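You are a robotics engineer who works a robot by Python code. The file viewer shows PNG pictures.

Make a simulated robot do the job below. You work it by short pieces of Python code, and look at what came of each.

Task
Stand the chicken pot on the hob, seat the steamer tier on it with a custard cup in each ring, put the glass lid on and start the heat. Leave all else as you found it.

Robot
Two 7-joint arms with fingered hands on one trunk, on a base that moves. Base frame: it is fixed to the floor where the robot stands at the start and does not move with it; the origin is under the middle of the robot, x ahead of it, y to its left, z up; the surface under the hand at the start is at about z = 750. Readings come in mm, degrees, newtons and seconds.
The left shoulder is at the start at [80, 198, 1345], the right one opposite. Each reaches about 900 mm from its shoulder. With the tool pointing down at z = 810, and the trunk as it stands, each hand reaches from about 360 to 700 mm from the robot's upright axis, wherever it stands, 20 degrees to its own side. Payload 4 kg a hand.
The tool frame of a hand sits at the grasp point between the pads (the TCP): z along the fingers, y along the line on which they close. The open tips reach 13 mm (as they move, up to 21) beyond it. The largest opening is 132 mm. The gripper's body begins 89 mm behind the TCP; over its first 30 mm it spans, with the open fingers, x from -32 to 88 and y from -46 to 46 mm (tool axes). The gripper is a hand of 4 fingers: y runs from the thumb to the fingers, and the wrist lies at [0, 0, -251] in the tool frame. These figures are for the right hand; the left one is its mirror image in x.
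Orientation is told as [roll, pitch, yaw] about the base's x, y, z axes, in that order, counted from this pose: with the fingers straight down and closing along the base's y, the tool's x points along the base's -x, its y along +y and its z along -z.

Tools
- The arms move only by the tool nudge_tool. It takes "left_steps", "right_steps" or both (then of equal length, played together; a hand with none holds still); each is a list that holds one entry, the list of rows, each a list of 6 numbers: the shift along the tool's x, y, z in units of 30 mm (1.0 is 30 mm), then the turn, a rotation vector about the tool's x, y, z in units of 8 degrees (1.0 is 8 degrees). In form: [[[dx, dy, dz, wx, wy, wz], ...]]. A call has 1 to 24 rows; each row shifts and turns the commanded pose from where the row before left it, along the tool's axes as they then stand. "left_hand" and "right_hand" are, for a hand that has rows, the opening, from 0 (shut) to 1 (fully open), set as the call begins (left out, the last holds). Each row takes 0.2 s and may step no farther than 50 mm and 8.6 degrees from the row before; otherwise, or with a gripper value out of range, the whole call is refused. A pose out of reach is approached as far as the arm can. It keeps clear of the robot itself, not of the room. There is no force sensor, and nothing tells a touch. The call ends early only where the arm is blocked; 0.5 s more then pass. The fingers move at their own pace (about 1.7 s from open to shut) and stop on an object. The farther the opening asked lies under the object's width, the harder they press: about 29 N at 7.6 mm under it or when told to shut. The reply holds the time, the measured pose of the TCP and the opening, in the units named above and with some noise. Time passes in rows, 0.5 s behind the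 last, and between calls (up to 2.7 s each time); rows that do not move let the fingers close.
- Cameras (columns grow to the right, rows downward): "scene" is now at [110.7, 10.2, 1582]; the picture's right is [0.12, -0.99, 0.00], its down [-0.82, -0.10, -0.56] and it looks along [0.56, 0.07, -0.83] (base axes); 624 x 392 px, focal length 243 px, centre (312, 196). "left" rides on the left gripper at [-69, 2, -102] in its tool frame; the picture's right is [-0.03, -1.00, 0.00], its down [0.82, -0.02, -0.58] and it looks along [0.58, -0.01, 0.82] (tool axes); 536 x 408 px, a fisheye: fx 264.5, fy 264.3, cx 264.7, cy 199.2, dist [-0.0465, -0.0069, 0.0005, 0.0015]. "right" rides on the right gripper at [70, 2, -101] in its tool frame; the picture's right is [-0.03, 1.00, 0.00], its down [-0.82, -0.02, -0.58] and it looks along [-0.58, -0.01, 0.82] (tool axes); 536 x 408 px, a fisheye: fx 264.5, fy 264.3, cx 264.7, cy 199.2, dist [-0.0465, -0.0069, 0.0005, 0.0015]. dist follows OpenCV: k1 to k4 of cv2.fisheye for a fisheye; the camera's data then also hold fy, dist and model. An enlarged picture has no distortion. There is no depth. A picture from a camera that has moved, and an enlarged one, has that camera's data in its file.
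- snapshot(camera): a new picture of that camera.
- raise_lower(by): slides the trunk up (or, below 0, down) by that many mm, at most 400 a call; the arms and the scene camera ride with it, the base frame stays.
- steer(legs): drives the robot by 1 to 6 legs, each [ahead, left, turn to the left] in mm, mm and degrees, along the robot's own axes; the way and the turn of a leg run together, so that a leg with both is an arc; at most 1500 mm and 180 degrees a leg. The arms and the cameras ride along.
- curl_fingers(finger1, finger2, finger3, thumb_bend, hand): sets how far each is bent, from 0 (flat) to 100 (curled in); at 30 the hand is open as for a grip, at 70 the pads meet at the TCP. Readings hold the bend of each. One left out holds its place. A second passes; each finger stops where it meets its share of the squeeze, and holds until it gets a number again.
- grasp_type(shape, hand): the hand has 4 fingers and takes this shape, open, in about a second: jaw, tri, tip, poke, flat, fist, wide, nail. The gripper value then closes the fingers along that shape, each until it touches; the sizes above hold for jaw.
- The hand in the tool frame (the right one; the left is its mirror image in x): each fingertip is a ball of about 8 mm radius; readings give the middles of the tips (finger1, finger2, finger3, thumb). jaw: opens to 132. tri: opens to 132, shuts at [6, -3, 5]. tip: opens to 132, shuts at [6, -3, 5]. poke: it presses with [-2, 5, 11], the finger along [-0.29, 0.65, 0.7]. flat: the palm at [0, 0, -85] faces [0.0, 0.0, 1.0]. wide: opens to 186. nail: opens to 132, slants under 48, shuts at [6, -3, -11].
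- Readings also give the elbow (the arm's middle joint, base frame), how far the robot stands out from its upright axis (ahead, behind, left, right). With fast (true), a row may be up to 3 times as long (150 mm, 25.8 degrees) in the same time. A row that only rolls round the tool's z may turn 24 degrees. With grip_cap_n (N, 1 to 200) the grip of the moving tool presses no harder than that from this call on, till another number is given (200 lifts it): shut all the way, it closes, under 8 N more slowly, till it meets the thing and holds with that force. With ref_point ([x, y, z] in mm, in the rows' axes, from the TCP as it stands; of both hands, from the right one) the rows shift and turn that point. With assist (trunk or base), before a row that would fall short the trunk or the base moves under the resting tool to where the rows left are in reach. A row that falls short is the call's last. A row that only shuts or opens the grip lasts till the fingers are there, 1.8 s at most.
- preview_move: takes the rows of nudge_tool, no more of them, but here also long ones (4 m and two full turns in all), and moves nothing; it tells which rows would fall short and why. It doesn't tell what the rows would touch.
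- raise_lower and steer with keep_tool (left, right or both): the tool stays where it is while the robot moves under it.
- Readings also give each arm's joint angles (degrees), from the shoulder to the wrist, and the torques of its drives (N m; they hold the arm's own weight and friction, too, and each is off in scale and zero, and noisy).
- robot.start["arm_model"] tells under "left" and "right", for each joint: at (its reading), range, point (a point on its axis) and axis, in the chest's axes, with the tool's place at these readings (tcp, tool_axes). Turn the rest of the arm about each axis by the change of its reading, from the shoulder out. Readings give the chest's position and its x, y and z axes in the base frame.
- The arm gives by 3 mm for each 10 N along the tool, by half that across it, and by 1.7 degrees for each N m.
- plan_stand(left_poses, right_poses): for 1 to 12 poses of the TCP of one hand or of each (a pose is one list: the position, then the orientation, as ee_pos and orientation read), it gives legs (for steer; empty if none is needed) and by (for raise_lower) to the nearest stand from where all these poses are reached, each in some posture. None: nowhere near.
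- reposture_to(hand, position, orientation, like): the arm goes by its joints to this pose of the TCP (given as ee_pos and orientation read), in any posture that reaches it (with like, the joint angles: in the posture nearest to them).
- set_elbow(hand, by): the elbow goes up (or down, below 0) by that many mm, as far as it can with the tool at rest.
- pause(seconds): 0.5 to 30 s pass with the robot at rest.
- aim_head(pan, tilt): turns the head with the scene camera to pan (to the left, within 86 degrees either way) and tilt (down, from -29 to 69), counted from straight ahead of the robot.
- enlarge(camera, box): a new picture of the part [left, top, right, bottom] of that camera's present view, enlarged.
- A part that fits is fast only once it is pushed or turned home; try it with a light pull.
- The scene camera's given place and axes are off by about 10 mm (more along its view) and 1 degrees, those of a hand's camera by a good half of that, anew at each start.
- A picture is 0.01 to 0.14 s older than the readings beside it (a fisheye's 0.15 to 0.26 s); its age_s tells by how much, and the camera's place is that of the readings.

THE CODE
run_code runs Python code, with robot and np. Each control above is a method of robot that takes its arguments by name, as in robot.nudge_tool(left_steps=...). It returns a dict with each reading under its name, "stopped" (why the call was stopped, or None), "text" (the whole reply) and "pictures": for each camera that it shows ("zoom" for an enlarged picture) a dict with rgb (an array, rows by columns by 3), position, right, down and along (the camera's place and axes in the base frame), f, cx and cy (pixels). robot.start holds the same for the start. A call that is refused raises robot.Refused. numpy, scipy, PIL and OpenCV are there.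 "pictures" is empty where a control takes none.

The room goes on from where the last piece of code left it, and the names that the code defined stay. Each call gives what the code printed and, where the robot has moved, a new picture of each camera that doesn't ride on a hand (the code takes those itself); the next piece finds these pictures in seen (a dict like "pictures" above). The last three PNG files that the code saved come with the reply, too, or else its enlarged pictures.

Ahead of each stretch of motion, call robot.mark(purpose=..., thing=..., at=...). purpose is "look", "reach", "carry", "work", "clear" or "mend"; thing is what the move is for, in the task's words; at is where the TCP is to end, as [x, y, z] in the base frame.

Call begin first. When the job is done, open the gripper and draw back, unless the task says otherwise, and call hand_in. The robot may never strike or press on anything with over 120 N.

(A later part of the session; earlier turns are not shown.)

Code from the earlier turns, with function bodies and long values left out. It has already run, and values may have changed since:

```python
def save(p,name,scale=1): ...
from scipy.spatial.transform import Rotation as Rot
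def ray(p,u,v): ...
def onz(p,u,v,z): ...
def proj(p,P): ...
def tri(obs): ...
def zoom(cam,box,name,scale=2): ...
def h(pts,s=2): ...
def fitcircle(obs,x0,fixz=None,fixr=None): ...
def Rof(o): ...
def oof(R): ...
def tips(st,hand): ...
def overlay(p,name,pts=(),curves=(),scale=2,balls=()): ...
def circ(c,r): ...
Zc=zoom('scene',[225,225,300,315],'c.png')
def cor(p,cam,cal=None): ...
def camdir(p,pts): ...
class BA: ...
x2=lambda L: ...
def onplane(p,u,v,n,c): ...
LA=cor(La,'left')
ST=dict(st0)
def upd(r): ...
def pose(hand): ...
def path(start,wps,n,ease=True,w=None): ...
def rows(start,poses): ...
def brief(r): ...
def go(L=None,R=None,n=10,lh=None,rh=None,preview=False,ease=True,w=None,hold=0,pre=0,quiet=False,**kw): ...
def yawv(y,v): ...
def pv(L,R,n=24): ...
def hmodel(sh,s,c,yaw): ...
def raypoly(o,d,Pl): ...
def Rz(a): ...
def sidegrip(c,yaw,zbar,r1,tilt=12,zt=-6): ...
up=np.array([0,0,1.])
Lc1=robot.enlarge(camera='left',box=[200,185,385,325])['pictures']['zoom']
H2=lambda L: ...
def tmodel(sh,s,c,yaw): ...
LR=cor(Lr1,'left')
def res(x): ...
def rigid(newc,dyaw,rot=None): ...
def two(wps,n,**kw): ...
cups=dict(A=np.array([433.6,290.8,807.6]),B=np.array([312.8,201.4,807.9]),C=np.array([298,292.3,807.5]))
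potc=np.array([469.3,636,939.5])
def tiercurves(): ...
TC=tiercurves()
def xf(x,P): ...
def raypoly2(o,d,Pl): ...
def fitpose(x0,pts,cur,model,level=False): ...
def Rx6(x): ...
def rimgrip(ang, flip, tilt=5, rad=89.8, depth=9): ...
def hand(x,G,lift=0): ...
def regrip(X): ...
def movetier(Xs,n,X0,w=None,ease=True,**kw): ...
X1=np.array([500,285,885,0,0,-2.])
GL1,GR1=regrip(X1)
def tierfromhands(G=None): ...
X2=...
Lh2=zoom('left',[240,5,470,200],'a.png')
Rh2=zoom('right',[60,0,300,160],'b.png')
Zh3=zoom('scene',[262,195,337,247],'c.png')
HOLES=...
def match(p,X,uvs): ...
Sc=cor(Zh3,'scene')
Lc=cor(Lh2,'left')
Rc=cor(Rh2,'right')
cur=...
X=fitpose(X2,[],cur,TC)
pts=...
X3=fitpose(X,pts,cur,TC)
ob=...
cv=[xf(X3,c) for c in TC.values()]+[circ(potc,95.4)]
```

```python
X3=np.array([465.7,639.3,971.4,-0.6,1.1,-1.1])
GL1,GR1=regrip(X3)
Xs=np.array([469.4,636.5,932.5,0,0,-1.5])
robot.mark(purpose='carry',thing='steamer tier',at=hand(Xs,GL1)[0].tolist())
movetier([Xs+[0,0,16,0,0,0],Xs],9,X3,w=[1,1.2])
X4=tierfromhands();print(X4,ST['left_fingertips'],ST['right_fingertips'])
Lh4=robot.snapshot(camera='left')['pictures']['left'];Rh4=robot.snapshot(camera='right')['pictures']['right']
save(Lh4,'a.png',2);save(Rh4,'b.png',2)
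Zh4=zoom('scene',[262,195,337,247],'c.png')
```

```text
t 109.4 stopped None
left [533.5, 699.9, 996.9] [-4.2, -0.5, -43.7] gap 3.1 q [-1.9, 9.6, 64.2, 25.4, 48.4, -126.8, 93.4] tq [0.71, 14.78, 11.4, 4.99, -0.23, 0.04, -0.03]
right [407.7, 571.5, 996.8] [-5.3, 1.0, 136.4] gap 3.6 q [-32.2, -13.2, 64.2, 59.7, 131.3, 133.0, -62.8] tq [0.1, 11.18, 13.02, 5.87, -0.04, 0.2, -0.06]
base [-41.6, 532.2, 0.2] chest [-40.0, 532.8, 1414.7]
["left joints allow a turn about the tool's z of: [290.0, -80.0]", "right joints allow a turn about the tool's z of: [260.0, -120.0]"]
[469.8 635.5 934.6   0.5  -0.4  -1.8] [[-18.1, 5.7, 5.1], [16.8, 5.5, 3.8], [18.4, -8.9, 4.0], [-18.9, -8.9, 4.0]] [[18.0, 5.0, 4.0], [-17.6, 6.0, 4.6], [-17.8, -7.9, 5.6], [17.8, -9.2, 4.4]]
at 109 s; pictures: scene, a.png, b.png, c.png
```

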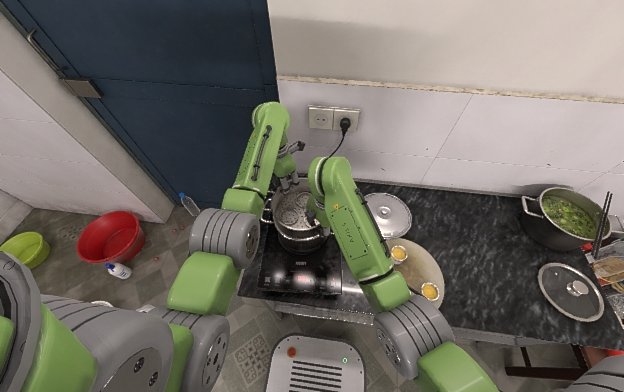

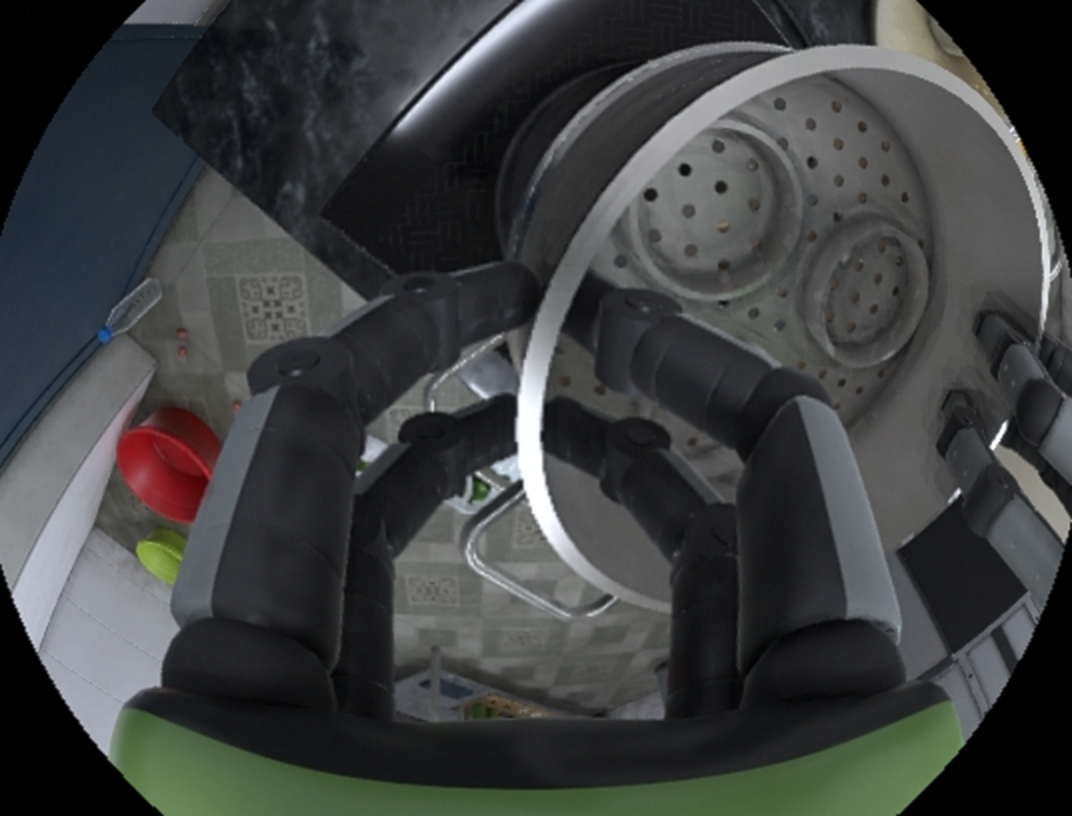

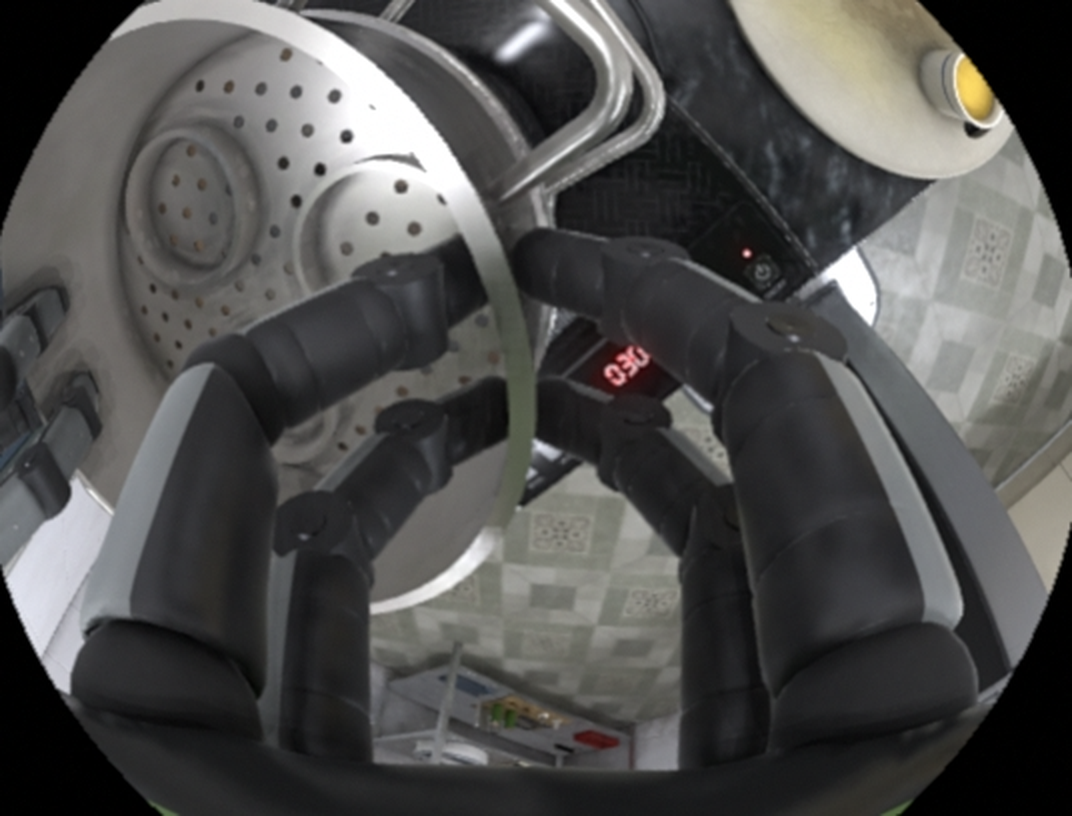

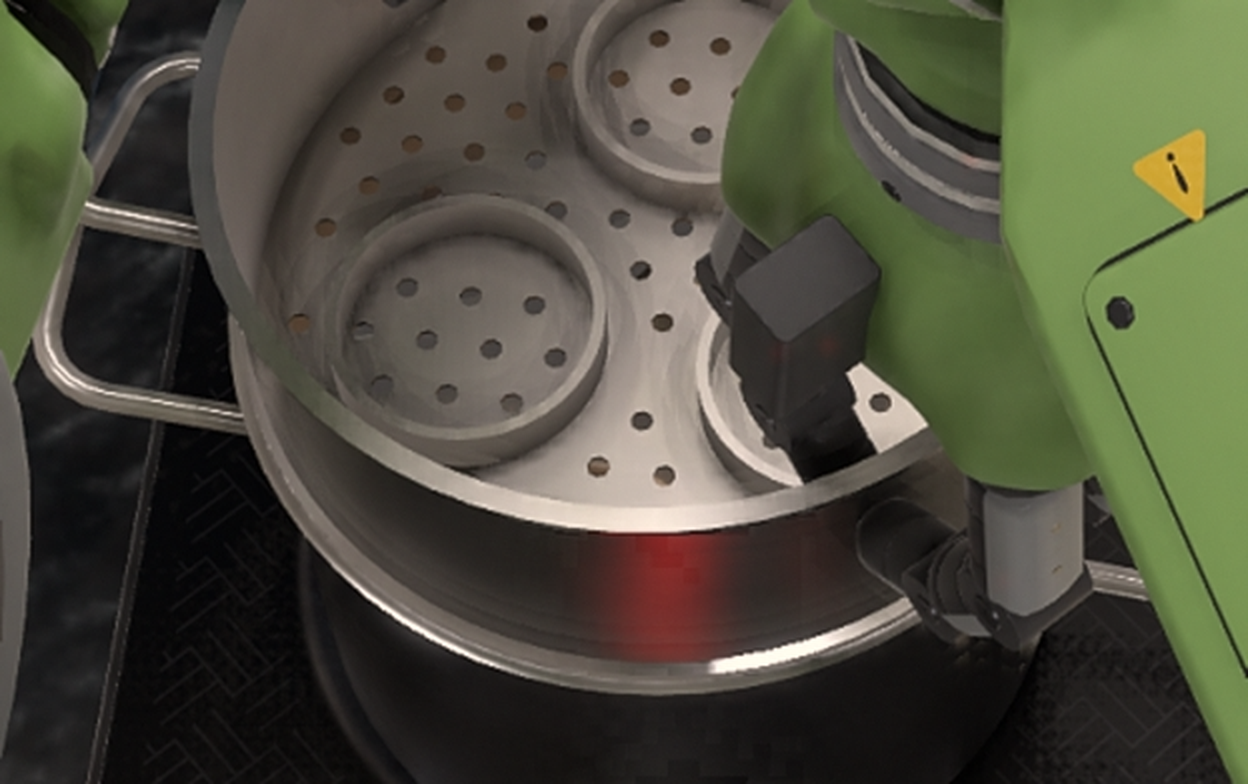

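```python
pl,Rl=pose('left');pr,Rr=pose('right')
robot.mark(purpose='clear',thing='steamer tier',at=(pr+50*up).tolist())
go(L=[(pl+50*up,Rl)],R=[(pr+50*up,Rr)],n=4,pre=2,lh=0.24,rh=0.24)
Li1=robot.snapshot(camera='left')['pictures']['left'];Ri1=robot.snapshot(camera='right')['pictures']['right']
Zi1=zoom('scene',[255,172,350,252],'c.png')
Li2=zoom('left',[290,45,440,200],'a.png');Ri2=zoom('right',[85,35,265,180],'b.png')
```

```text
t 112.1 stopped None
left [533.8, 700.2, 1046.0] [-4.3, -0.5, -43.6] gap 30.6 q [-1.9, 10.3, 72.0, 20.9, 53.2, -133.9, 98.4] tq [0.34, 16.46, 12.29, 5.68, 0.16, 0.08, -0.03]
right [407.5, 569.9, 1044.2] [-5.6, 1.2, 136.3] gap 32.1 q [-32.3, -14.1, 73.3, 56.6, 124.5, 142.3, -69.4] tq [-0.05, 11.56, 13.4, 5.5, -0.06, 0.0, -0.08]
base [-41.6, 532.2, 0.2] chest [-39.8, 533.1, 1414.6]
["left joints allow a turn about the tool's z of: [290.0, -80.0]", "right joints allow a turn about the tool's z of: [260.0, -110.0]"]
at 112 s; pictures: scene, c.png, a.png, b.png
```

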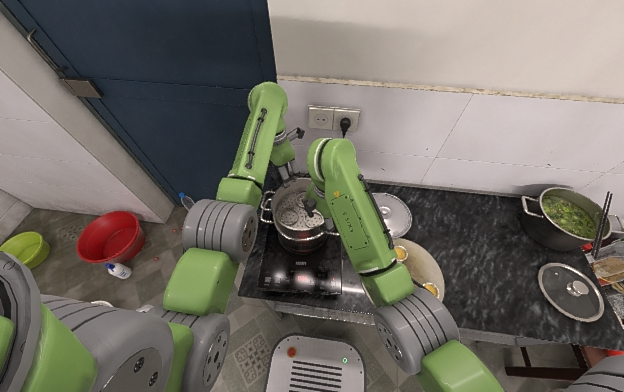

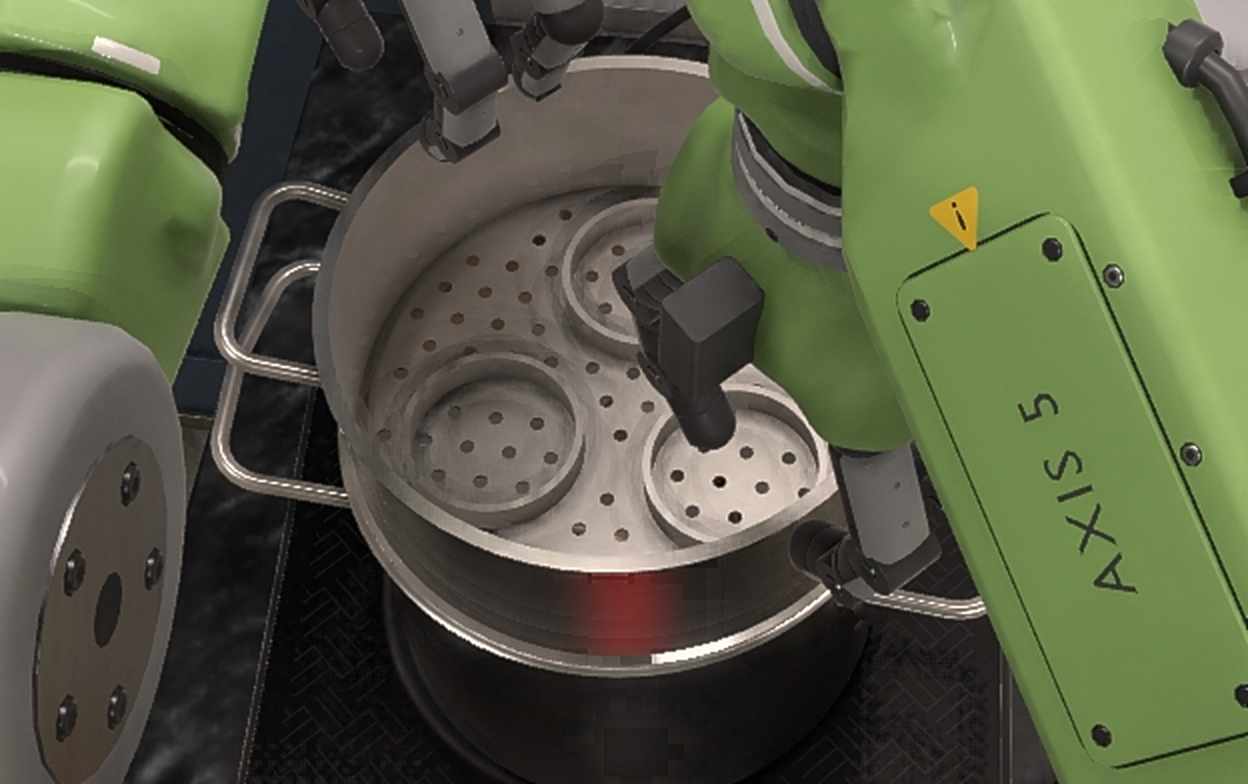

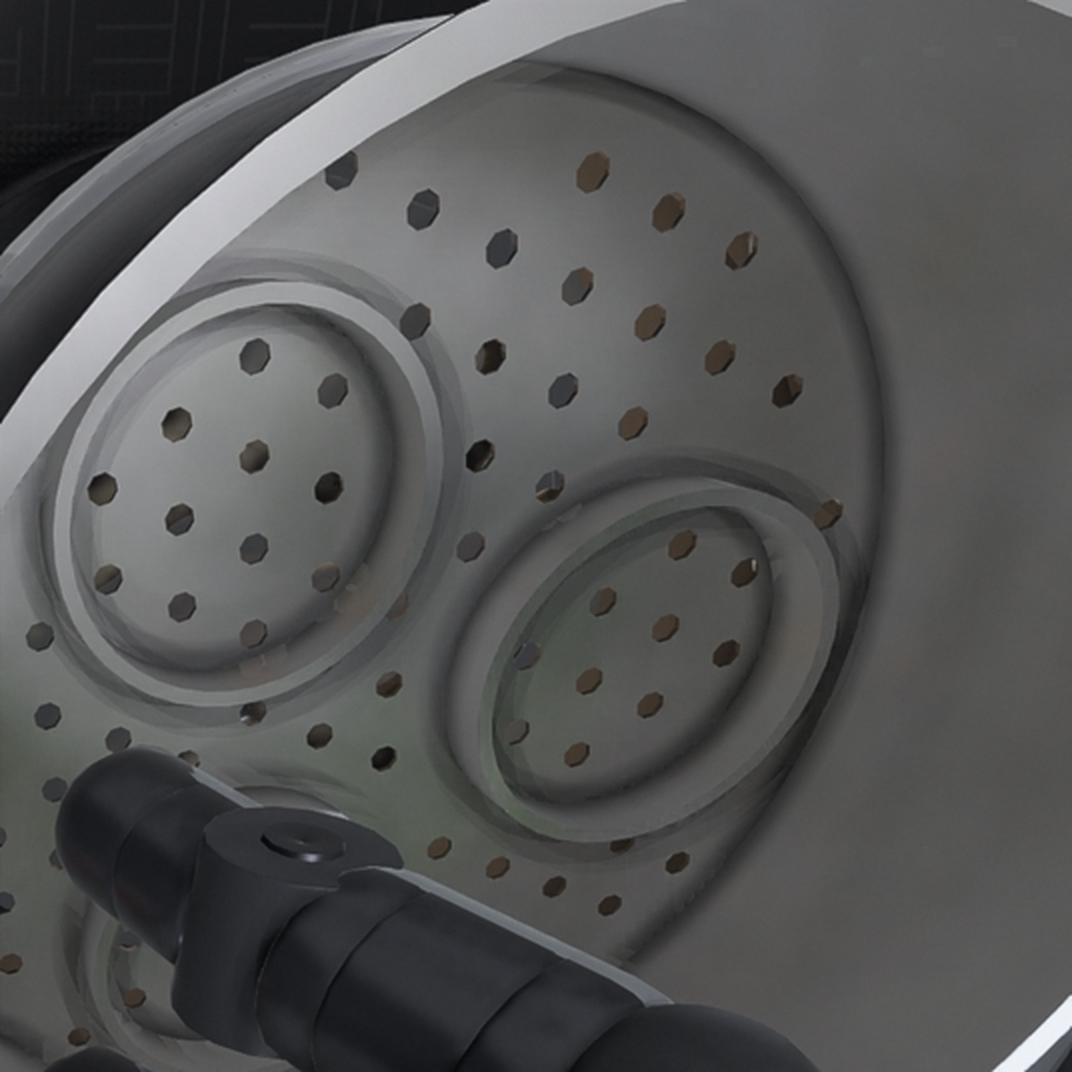

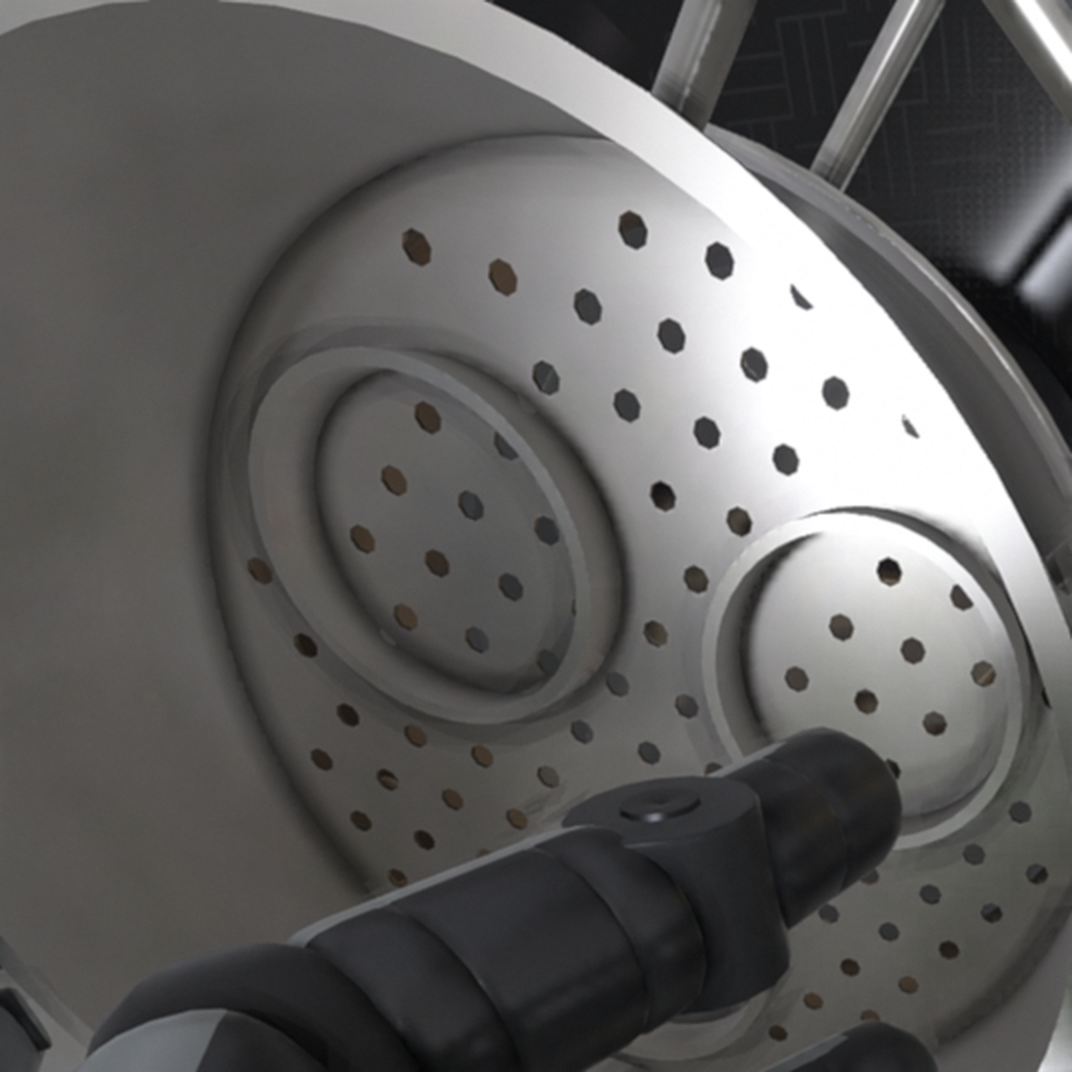

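```python
Sc=cor(Zi1,'scene');Lc=cor(Li2,'left');Rc=cor(Ri2,'right')
X=np.array([469.5,636,933.5,0,0,-1.7])
uvS=[(620,435),(606,401),(647,407),(592,368),(607,499),(578,529),(621,535),(401,373),(539,240),(473,260),(496,418),(509,452),(719,482),(762,488),(789,458),(692,511),(735,517),(430,345)]
uvL=[(255,356),(176,424),(254,456),(329,487),(179,519),(254,548),(181,607),(423,209),(502,248),(593,172),(668,212),(741,249),(650,321),(563,390),(480,455),(787,390),(665,628),(589,681),(650,704),(384,758),(319,735),(498,867),(609,904),(47,716)]
uvR=[(416,246),(502,276),(588,306),(671,335),(754,364),(835,392),(632,230),(719,260),(707,432),(663,495),(739,520),(695,578),(655,633),(471,505),(436,563),(511,586),(841,627),(912,650),(866,701),(348,714),(452,799),(648,752),(930,894),(849,967),(948,949)]
XS={}
def fitholes(c,X,uv):
    m=match(c,X,uv);X=fitpose(X,[(c,m)],[],TC);m=match(c,X,uv);return fitpose(X,[(c,m)],[],TC),m
XS['S'],mS=fitholes(Sc,X,uvS);XS['L'],mL=fitholes(Lc,X,uvL);XS['R'],mR=fitholes(Rc,X+[2,-2,0,0,0,0],uvR)
XT=fitpose(X,[(Sc,mS),(Lc,mL),(Rc,mR)],[],TC)
def intier(c,X):
    q=dict(c);R=Rx6(X);q['position']=R.T@(c['position']-X[:3])
    for k in('right','down','along'): q[k]=R.T@c[k]
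    return q
Lt=intier(Lc,XS['L']);Rt=intier(Rc,XS['R']);St=intier(Sc,XS['S'])
print('far',fitcircle([(Lt,H2([(270,281),(130,345),(53,520),(100,655),(220,706),(370,640),(443,470),(395,330)])),(Rt,H2([(360,346),(248,460),(300,615),(470,722),(593,590),(530,435)]))],[46,0,25,29.7]))
print('right',fitcircle([(Lt,H2([(710,477),(840,610),(760,775),(600,843),(477,730),(545,560)])),(Rt,H2([(850,512),(702,660),(750,552),(975,565),(1027,690),(920,846)])),(St,H2([(643,470),(668,412),(770,386),(672,534)]))],[-23,-40,25,29.7]))
print('left',fitcircle([(St,H2([(500,352),(585,435),(485,513),(403,430),(440,368),(560,380),(555,490)]))],[-23,40,25,29.7],fixz=25.3))
```

```text
18 of 18
fit [468.8 636.3 934.6  -0.1   0.3  -2. ] rms 0.08
18 of 18
fit [468.8 636.3 934.6  -0.1   0.3  -2. ] rms 0.08
24 of 24
fit [469.8 637.3 935.7   0.3   0.1  -1.8] rms 0.05
24 of 24
fit [469.8 637.3 935.7   0.3   0.1  -1.8] rms 0.05
25 of 25
fit [470.2 634.5 932.2  -0.2   0.3  -1.9] rms 0.06
25 of 25
fit [470.2 634.5 932.2  -0.2   0.3  -1.9] rms 0.06
fit [469.6 636.  933.   -0.2   0.5  -2.1] rms 0.76
far (array([45.8, -0.2, 22.7, 29.9]), 0.42783709143193027)
right (array([-23.5, -40.4,  22. ,  30.5]), 0.7989705657828273)
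left (array([-24.9,  38.9,  25.3,  29.6]), 0.5472806118430702)
at 112 s; pictures: none, as the robot has not moved
```

```python
uv=[(248,136),(183,188),(322,192),(256,244),(192,293),(327,298),(263,345),(201,392),(331,396),(461,197),(461,301),(461,400),(528,252),(594,305),(726,310),(650,451),(584,495),(708,498),(644,539),(581,580),(701,583),(638,622),(577,661),(693,663),(516,770),(404,768),(151,526),(901,459),(932,266),(604,89),(746,96)]
X0r,m0=fitholes(LR,np.array([662.5,47.7,749,0,0,1.]),uv)
L0t=intier(LR,X0r)
far=[(L0t,H2([(225,5),(73,205),(270,479),(434,270),(128,55),(360,70),(125,400),(392,415)])),(Lt,H2([(270,281),(130,345),(53,520),(100,655),(220,706),(370,640),(443,470),(395,330)])),(Rt,H2([(360,346),(248,460),(300,615),(470,722),(593,590),(530,435)]))]
print('far top',fitcircle(far,[46,0,25,29.7]))
left=[(L0t,H2([(655,351),(807,540),(488,560),(630,733)])),(St,H2([(500,352),(585,435),(485,513),(403,430),(440,368),(560,380),(555,490)]))]
print('left top',fitcircle(left,[-23,40,25,29.7]))
print('floor in',fitcircle([(L0t,H2([(245,84),(118,260),(160,128),(350,130),(135,350)]))],[46,0,11,28],fixz=11),fitcircle([(L0t,H2([(645,396),(775,550),(570,425),(730,435),(740,660)]))],[-23,40,11,28],fixz=11))
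print('far in top',fitcircle([(L0t,H2([(230,30),(88,205),(270,459),(418,270)])),(Lt,H2([(270,304),(71,520),(220,691),(426,470)]))],[46,0,23,27]))
# cup profile from the start pictures
print('cupB band',fitcircle([(LA,H2([(790,781),(735,794),(700,826),(845,792)])),(cor(Zc,'scene'),H2([(625,544),(690,512),(580,532)]))],[312.8,201.4,795,27]))
for z in(762,764,766): print(z,fitcircle([(LA,H2([(778,727),(715,745),(688,780),(840,748),(862,780)])),(cor(Zc,'scene'),H2([(640,559),(690,535),(711,485),(600,549)]))],[312,201,762,24],fixz=z))
Zj=zoom('scene',[385,235,450,310],'a.png')
save(Lc1,'b.png',2)
```

```text
31 of 31
fit [663.   47.6 750.5   0.4  -0.4   1.1] rms 0.06
31 of 31
fit [663.   47.6 750.5   0.4  -0.4   1.1] rms 0.06
far top (array([45.9, -0. , 22.6, 30. ]), 0.419866947316672)
left top (array([-23.2,  39.7,  22. ,  29.8]), 0.4518026834111873)
floor in (array([46.4, -0.7, 11. , 26.4]), 0.03918190497991485) (array([-23.2,  39.9,  11. ,  27.1]), 0.13955909635594818)
far in top (array([45.9, -0. , 23. , 27.1]), 0.08350410742915704)
cupB band (array([312.4, 201.3, 793.9,  27.4]), 0.29892909130285683)
762 (array([313.2, 202.1, 762. ,  25.6]), 0.5470735653189253)
764 (array([313.3, 202.3, 764. ,  26.1]), 0.45555226971966906)
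766 (array([313.5, 202.5, 766. ,  26.6]), 0.4857898396062468)
at 112 s; pictures: a.png, b.png
```

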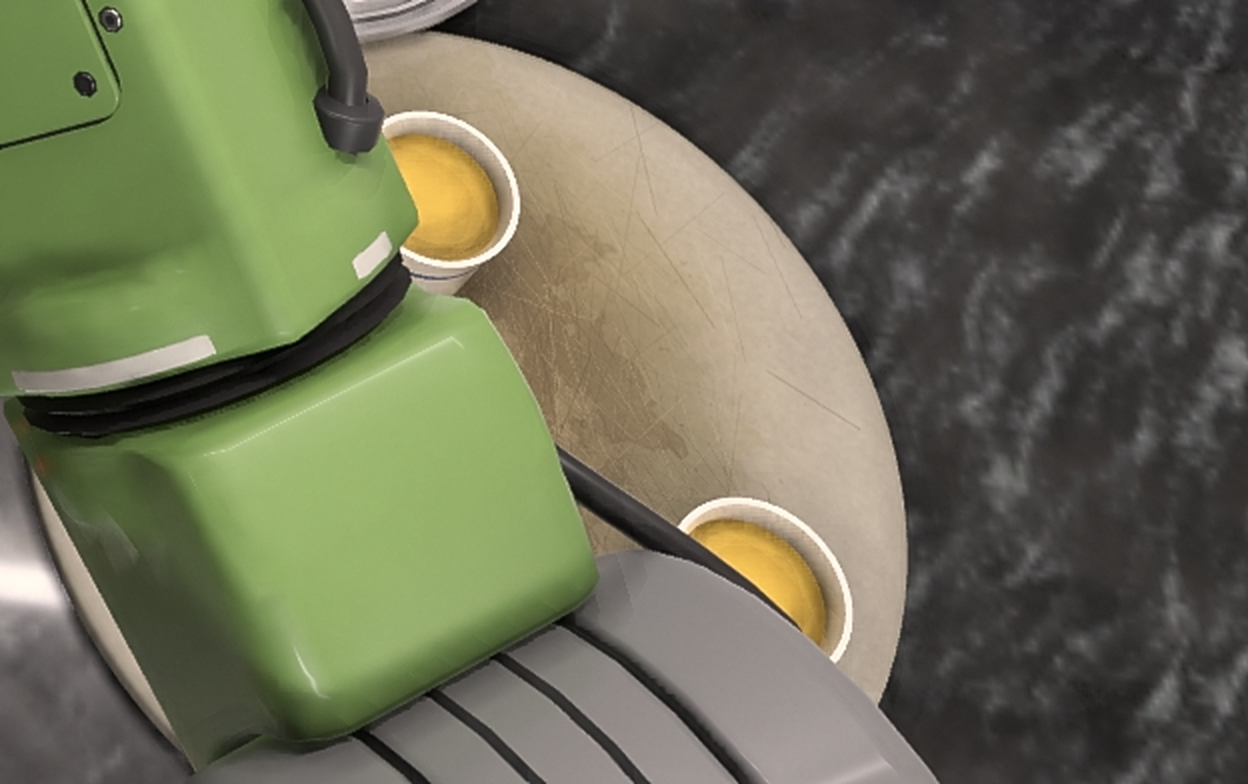

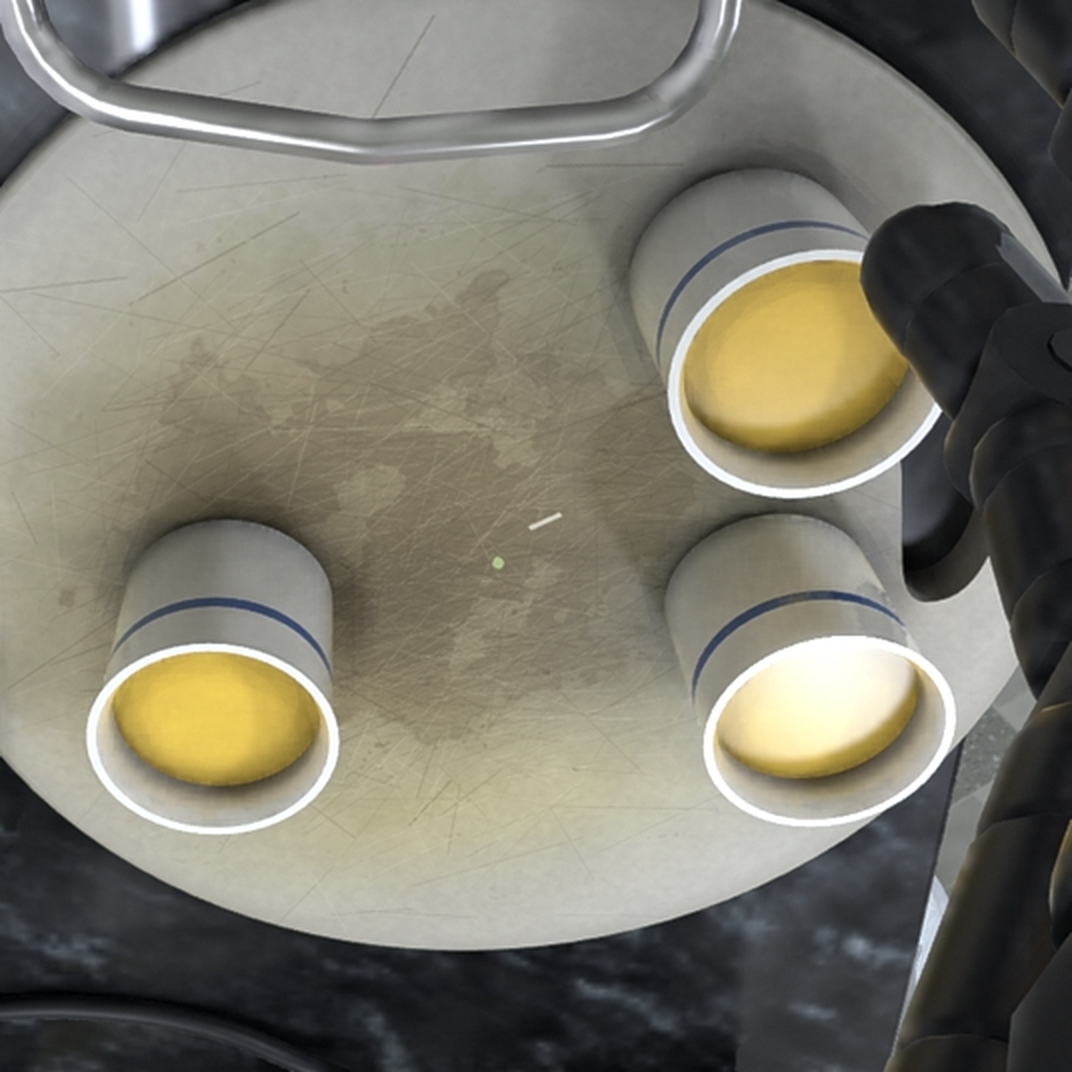

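```python
LC=cor(Lc1,'left')
top=[(LC,H2([(215,643),(86,738),(215,835),(341,745),(120,673),(305,675),(122,806),(305,810)])),(LA,H2([(340,147),(208,300),(390,504),(527,350),(250,186),(455,193),(255,433),(490,458)]))]
cA,_=fitcircle(top,[433,291,807,27.7]);print('A top',cA,_)
def fitz(p,pts,c,z):
    return np.array([np.linalg.norm(onz(p,u/2,v/2,z)[:2]-c[:2]) for u,v in pts])
c2,_=fitcircle(top[:1],cA,fixz=cA[2]);print(c2)
for z in(760,762,764,766): print(z,fitz(LC,[(225,519),(180,526),(150,541),(270,527),(300,543),(322,570)],c2,z))
for z in(792,794,796): print(z,fitz(LC,[(215,603),(130,637),(310,641),(170,611),(265,612)],c2,z))
print('speck',tri([(LC,498/2,563/2),(LA,481.5/2,620/2)]))
Sj=cor(Zj,'scene')
print('A now',fitcircle([(Sj,H2([(425,111),(490,140),(521,200),(500,248),(450,268),(385,121)]))],[433,291,807.6,27.7],fixz=807.6),'B now',fitcircle([(Sj,H2([(735,497),(800,520),(845,575),(853,615),(835,660),(680,524)]))],[313,201,807.6,27.7],fixz=807.6))
XT=np.array([469.6,636,933.5,0,0,-1.9])
RINGS={k:xf(XT,yawv(a,[46,0,11]))[0] for k,a in dict(far=0,left=120,right=240).items()};print(RINGS)
Lpark=(np.array([400,850,1060.]),Rof([-4,0,-30]))
for cn,rn,y0,y1 in (('A','left',125,118),('B','right',85,58),('C','far',30,-2)):
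    c=cups[cn];rg=RINGS[rn]+[0,0,46]
    W=[(c+[0,0,60],Rof([0,0,y0])),(c+[0,0,-4],Rof([0,0,y0])),(c+[0,30,150],Rof([0,0,y0])),(np.r_[(c[:2]+rg[:2])/2,1062],Rof([0,0,(y0+y1)/2])),(rg+[0,0,75],Rof([0,0,y1])),(rg+[0,0,-4],Rof([0,0,y1]))]
    print(cn,pv([Lpark],W)[:500])
```

```text
A top [434.5 290.2 809.3  27.5] 0.4815972979112112
[435.1 289.9 809.3  27.6]
760 [22.1 23.4 25.1 22.1 22.8 23.6]
762 [23.6 24.6 25.8 23.5 23.9 24.1]
764 [25.1 25.8 26.6 24.9 25.  24.8]
766 [26.6 27.  27.5 26.4 26.2 25.5]
792 [23.5 24.3 24.2 23.8 23.5]
794 [25.2 25.1 25.2 25.2 25.1]
796 [26.9 25.9 26.3 26.7 26.8]
speck (array([367.9, 280.3, 763.8]), [1.0475816711417443, 1.047581671141584])
A now (array([428.5, 289.7, 807.6,  27.4]), 0.3114409087909846) B now (array([309.8, 200.2, 807.6,  27.4]), 0.19532720456443675)
{'far': array([515.6, 634.5, 944.5]), 'left': array([447.9, 676.6, 944.5]), 'right': array([445.3, 596.9, 944.5])}
A every row is in reach
B right hand would fall short: row 16, 17, 18, 19, 20, 21 (row 16: the arm would meet the robot's body; short by 38.0 mm and 3.0 degrees; another posture of the arm reaches the last pose; with assist the robot looks for a place from which the rows are in reach)
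C every row is in reach
at 112 s; pictures: scene
```

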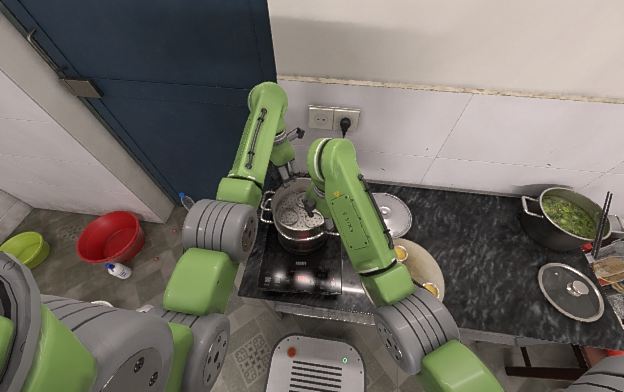

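```python
cups['A']=np.array([431.5,290.5,807.6])
Rv=lambda y:Rof([0,0,y])
c=cups['A']
pl,Rl=pose('left')
WR=[(np.array([420,440,1035.]),Rv(130)),(c+[0,22,115],Rv(122)),(c+[0,0,42],Rv(120))]
WL=[(np.array([510,770,1058.]),Rl),(np.array([485,825,1062.]),Rl),(np.array([478,840,1062.]),Rl)]
t=pv(WL,WR);print(t)
robot.mark(purpose='reach',thing='custard cup',at=(c-5*up).tolist())
if 'every row' in t:
    go(L=WL,R=WR,n=13,w=[130,165,76],rh=0.56)
    Rj1=robot.snapshot(camera='right')['pictures']['right']
    overlay(cor(Rj1,'right'),'a.png',curves=[circ(c,27.6)])
    Rj2=zoom('right',[195,100,335,240],'b.png')
    Zj1=zoom('scene',[255,172,350,252],'c.png')
```

```text
every row is in reach
t 115.1 stopped None
left [477.7, 840.0, 1061.5] [-4.3, -0.4, -43.6] gap 30.6 q [15.3, -2.0, 84.0, 25.1, 58.9, -142.9, 87.8] tq [-0.3, 13.86, 12.57, 5.57, 0.05, 0.08, -0.03]
right [430.4, 289.9, 852.2] [0.2, -0.3, 120.2] gap 73.5 q [6.7, -13.2, 49.1, 55.2, 144.0, 111.2, -72.8] tq [-0.23, 9.94, 12.12, 6.01, 0.07, -0.11, -0.03]
base [-41.6, 532.2, 0.2] chest [-40.0, 531.2, 1413.9]
["left joints allow a turn about the tool's z of: [270.0, -90.0]", "right joints allow a turn about the tool's z of: [250.0, -100.0]"]
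at 115 s; pictures: scene, a.png, b.png, c.png
```

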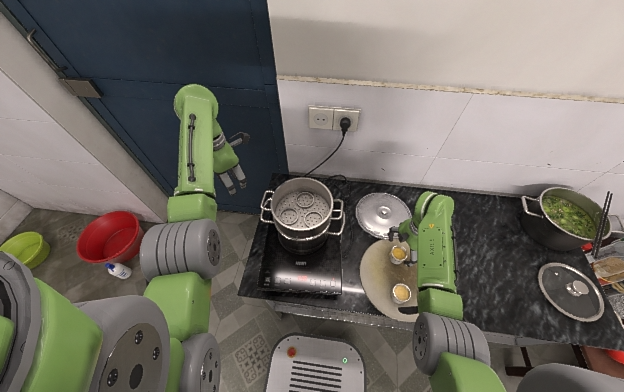

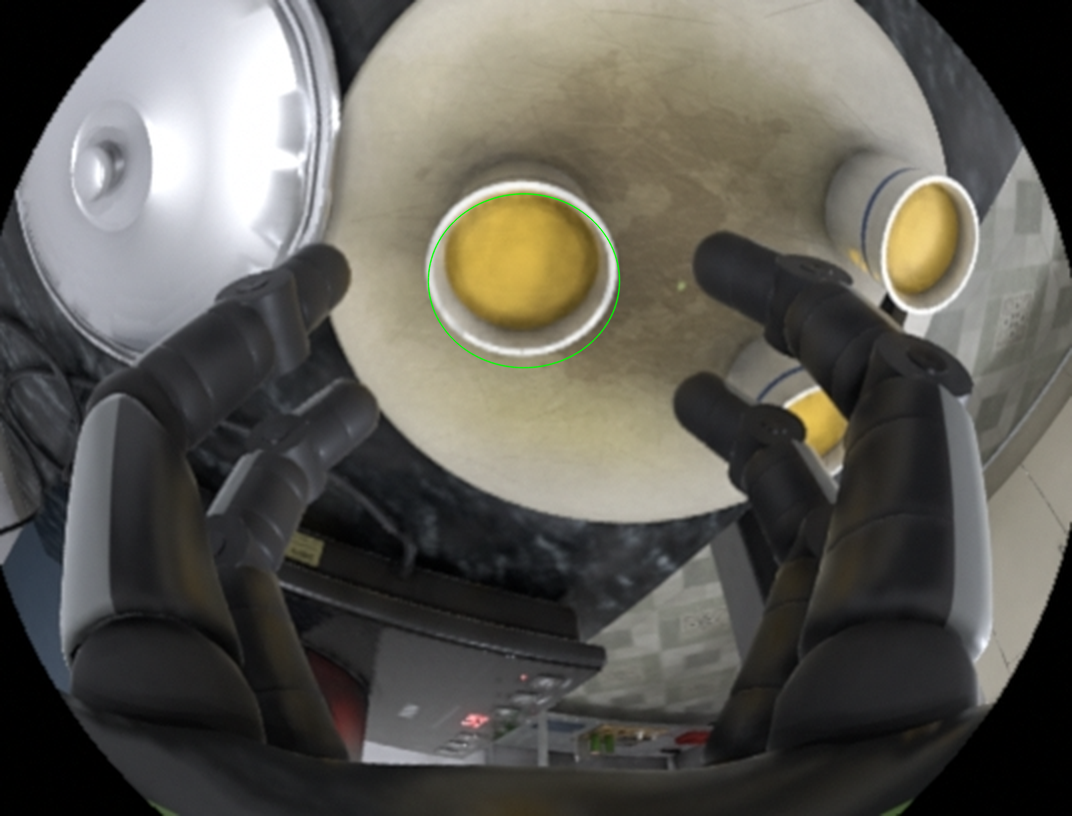

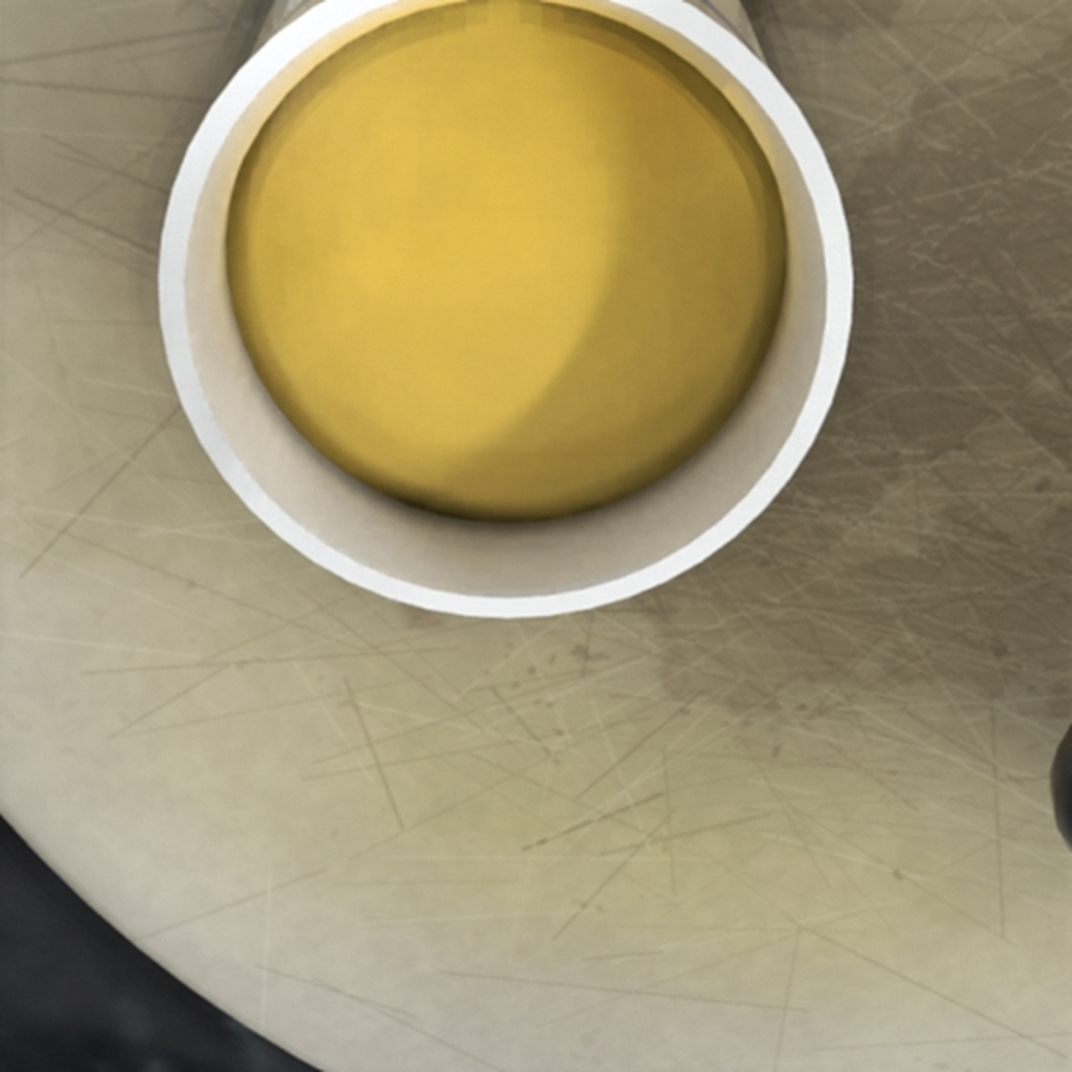

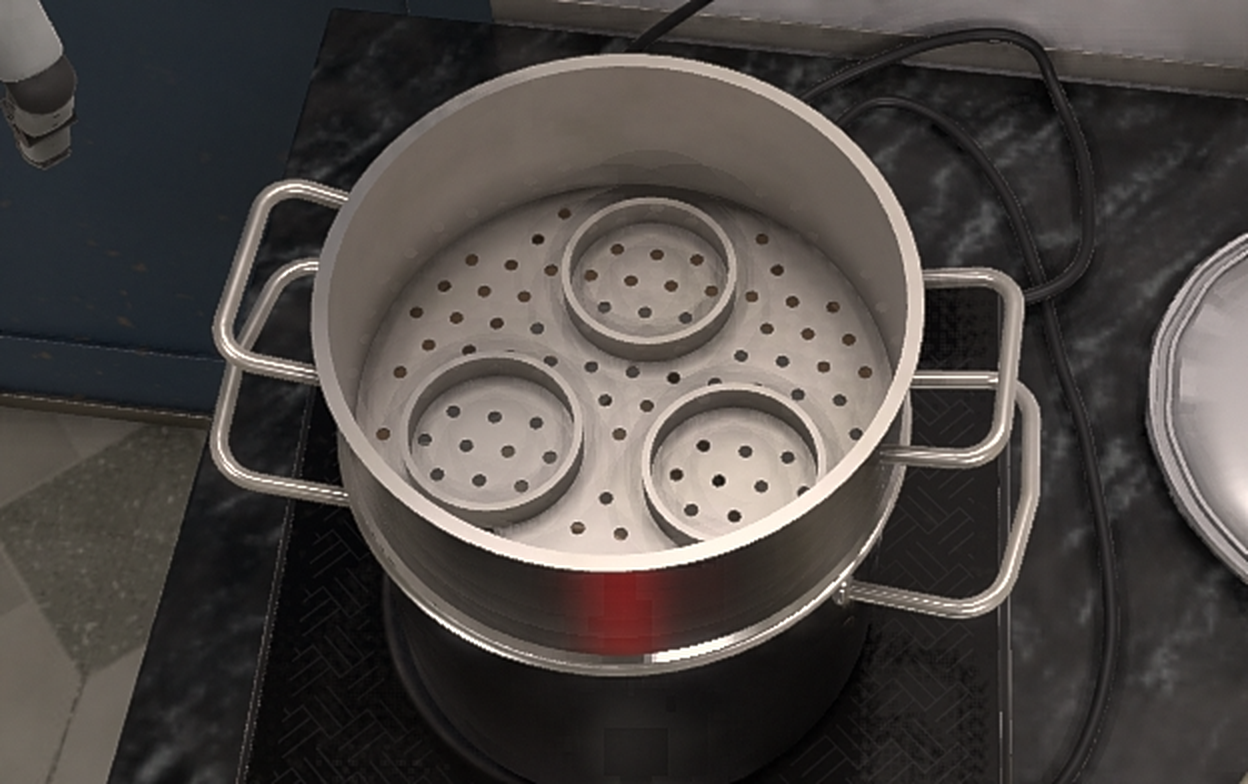

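```python
from scipy.ndimage import map_coordinates, gaussian_filter
def zoomat(cam,P,half):
    base=robot.snapshot(camera=cam)['pictures'][cam]
    u,v=proj(cor(base,cam),P)[0];H_,W_=base['rgb'].shape[:2]
    box=[int(max(0,u-half)),int(max(0,v-half)),int(min(W_,u+half)),int(min(H_,v+half))]
    return cor(robot.enlarge(camera=cam,box=box)['pictures']['zoom'],cam)
def cuprim(p,c,r=27.6,fixz=None,srch=6,name=None):
    g=gaussian_filter(p['rgb'].astype(float).min(2),0.8);c=np.array(c,float)
    for s in(srch,3,1.5):
        pts=[]
        for a in np.linspace(0,2*np.pi,72,endpoint=False):
            rr=np.arange(r-s-2,r+s+2,0.1);q=proj(p,c+np.outer(rr,[np.cos(a),np.sin(a),0]))
            if q.min()<2 or q[:,0].max()>g.shape[1]-2 or q[:,1].max()>g.shape[0]-2: continue
            v=map_coordinates(g,[q[:,1]-.5,q[:,0]-.5],order=1)
            k=5;d=v[:-2*k]-v[2*k:];sc=d*(v[:-2*k]>0.75*np.percentile(g,99.5))
            i=np.argmax(sc)
            if sc[i]>18:
                j=i+np.argmax(v[i:i+2*k]-v[i+1:i+2*k+1]);pts.append(tuple((q[j]+q[j+1])/2))
        for it in range(3):
            f,e=fitcircle([(p,pts)],[*c,r],fixr=r,fixz=fixz)
            err=np.array([abs(np.linalg.norm(onz(p,u,v,f[2])[:2]-f[:2])-r) for u,v in pts])
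            keep=err<max(0.35,2*np.median(err));pts=[q for q,k in zip(pts,keep) if k]
        c=f[:3]
    if name: overlay(p,name,curves=[circ(c,r)])
    print('cup',c,'n',len(pts),'rms',round(e,2));return c
pz=zoomat('right',c+[2,-3,0],70)
c1=cuprim(pz,c+[2,-3,0],name='a.png')
c2=cuprim(pz,c+[2,-3,0],fixz=807.6)
sz=zoomat('scene',c,20);c3=cuprim(sz,c,fixz=807.6,name='b.png')
```

```text
cup [433.  288.2 805.7] n 72 rms 0.05
cup [433.4 287.6 807.6] n 72 rms 0.36
cup [428.2 290.1 807.6] n 72 rms 0.1
at 115 s; pictures: a.png, b.png
```

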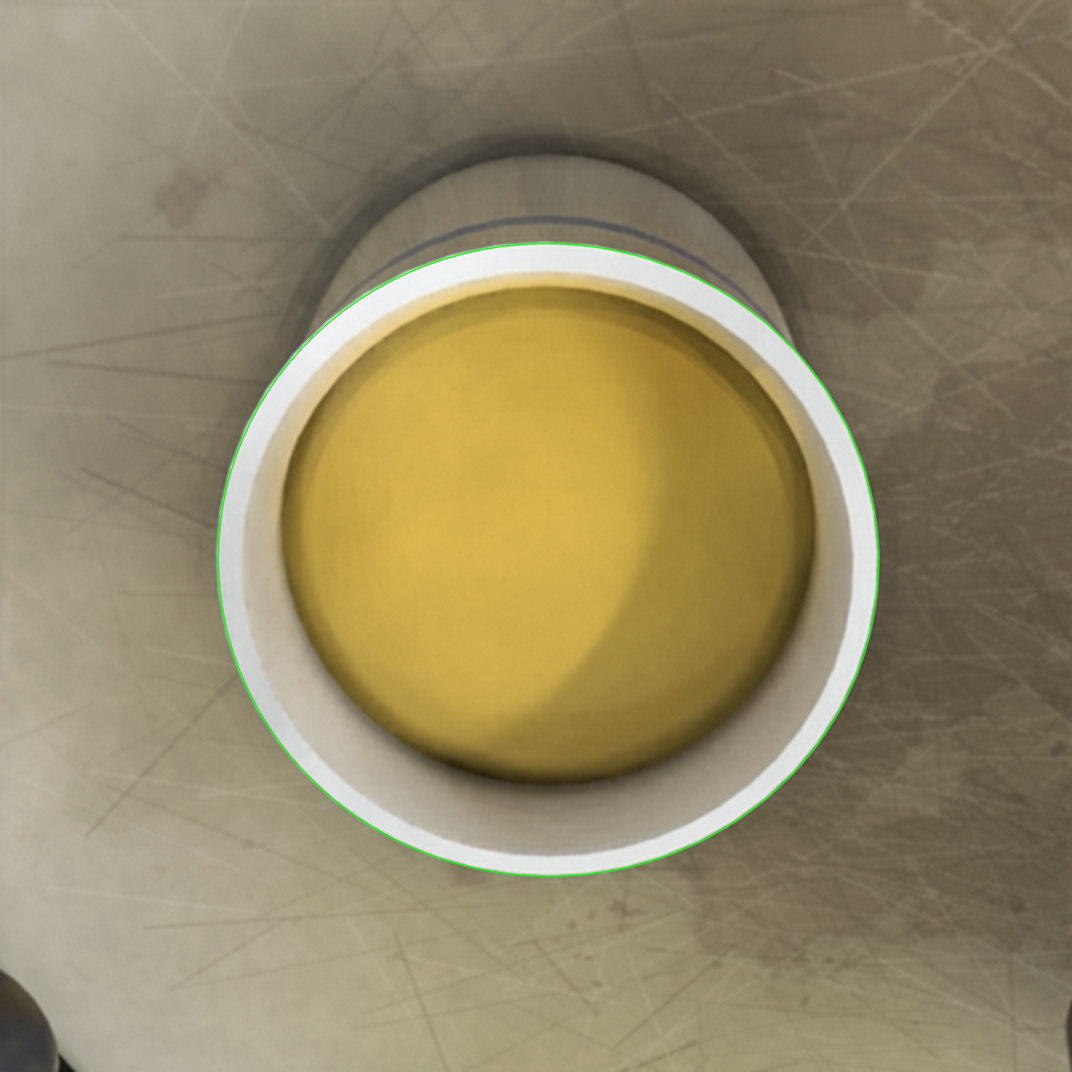

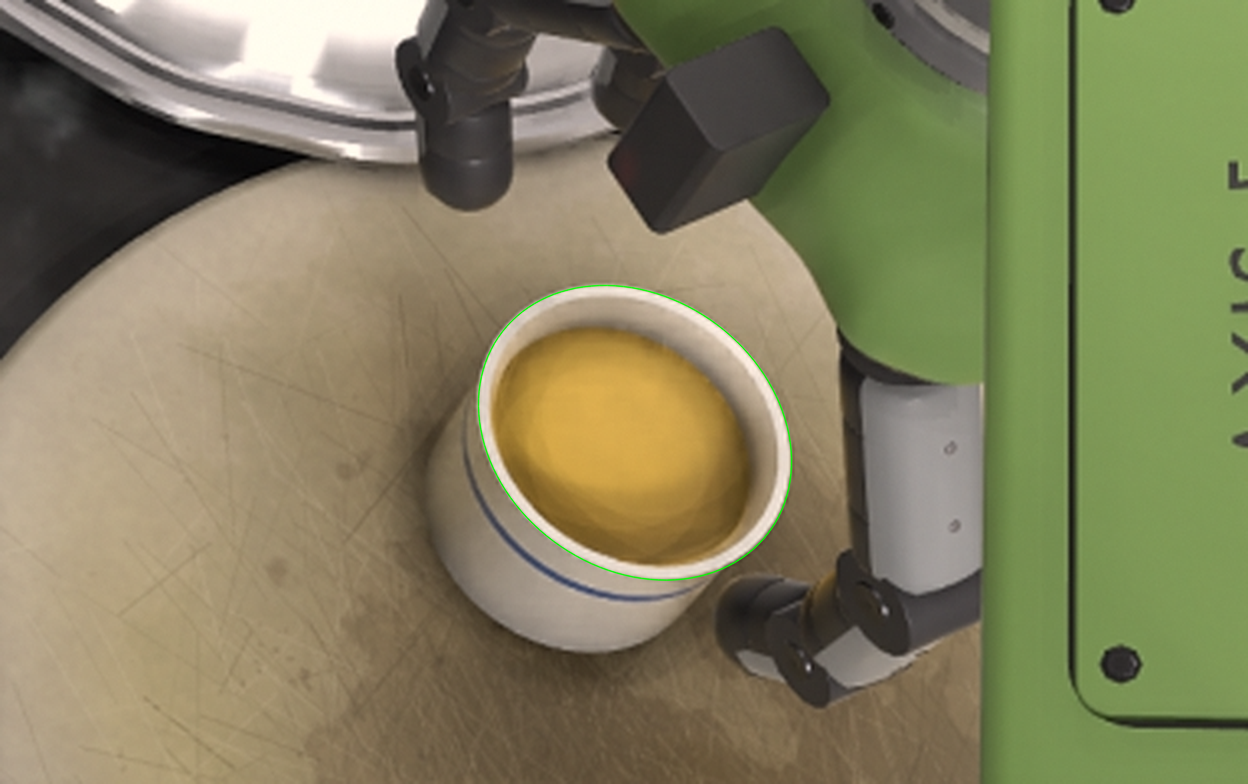

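```python
def grabcup(c,yaw):
    go(R=[(c+[0,0,14],Rv(yaw)),(c-5.5*up,Rv(yaw))],n=4,quiet=True)
    r=upd(robot.nudge_tool(right_steps=[[[0]*6]],right_hand=0,grip_cap_n=14))
    print(ST['right_ee_pos'],ST['right_orientation'],ST['right_finger_gap'],ST['right_fingertips'],r['stopped'])
def inhand(name=None):
    p,R=pose('right');g=p+R@[0,0,-5.5]
    z=zoomat('right',g,105);c=cuprim(z,g,name=name)
    t=(c-p)@R;print('in hand',t);return t
grabcup(np.array([432,289.2,806]),120)
th=inhand('a.png')
save(robot.snapshot(camera='right')['pictures']['right'],'b.png',2)
```

```text
[433.2, 287.7, 800.5] [0.1, 0.3, 120.2] 34.8 [[17.8, 23.9, 5.6], [-17.3, 25.6, 5.3], [-18.0, -25.2, 5.2], [19.2, -22.8, 4.8]] None
cup [432.1 289.7 806.1] n 67 rms 0.05
in hand [-2.3 -0.  -5.6]
at 119 s; pictures: scene, a.png, b.png
```

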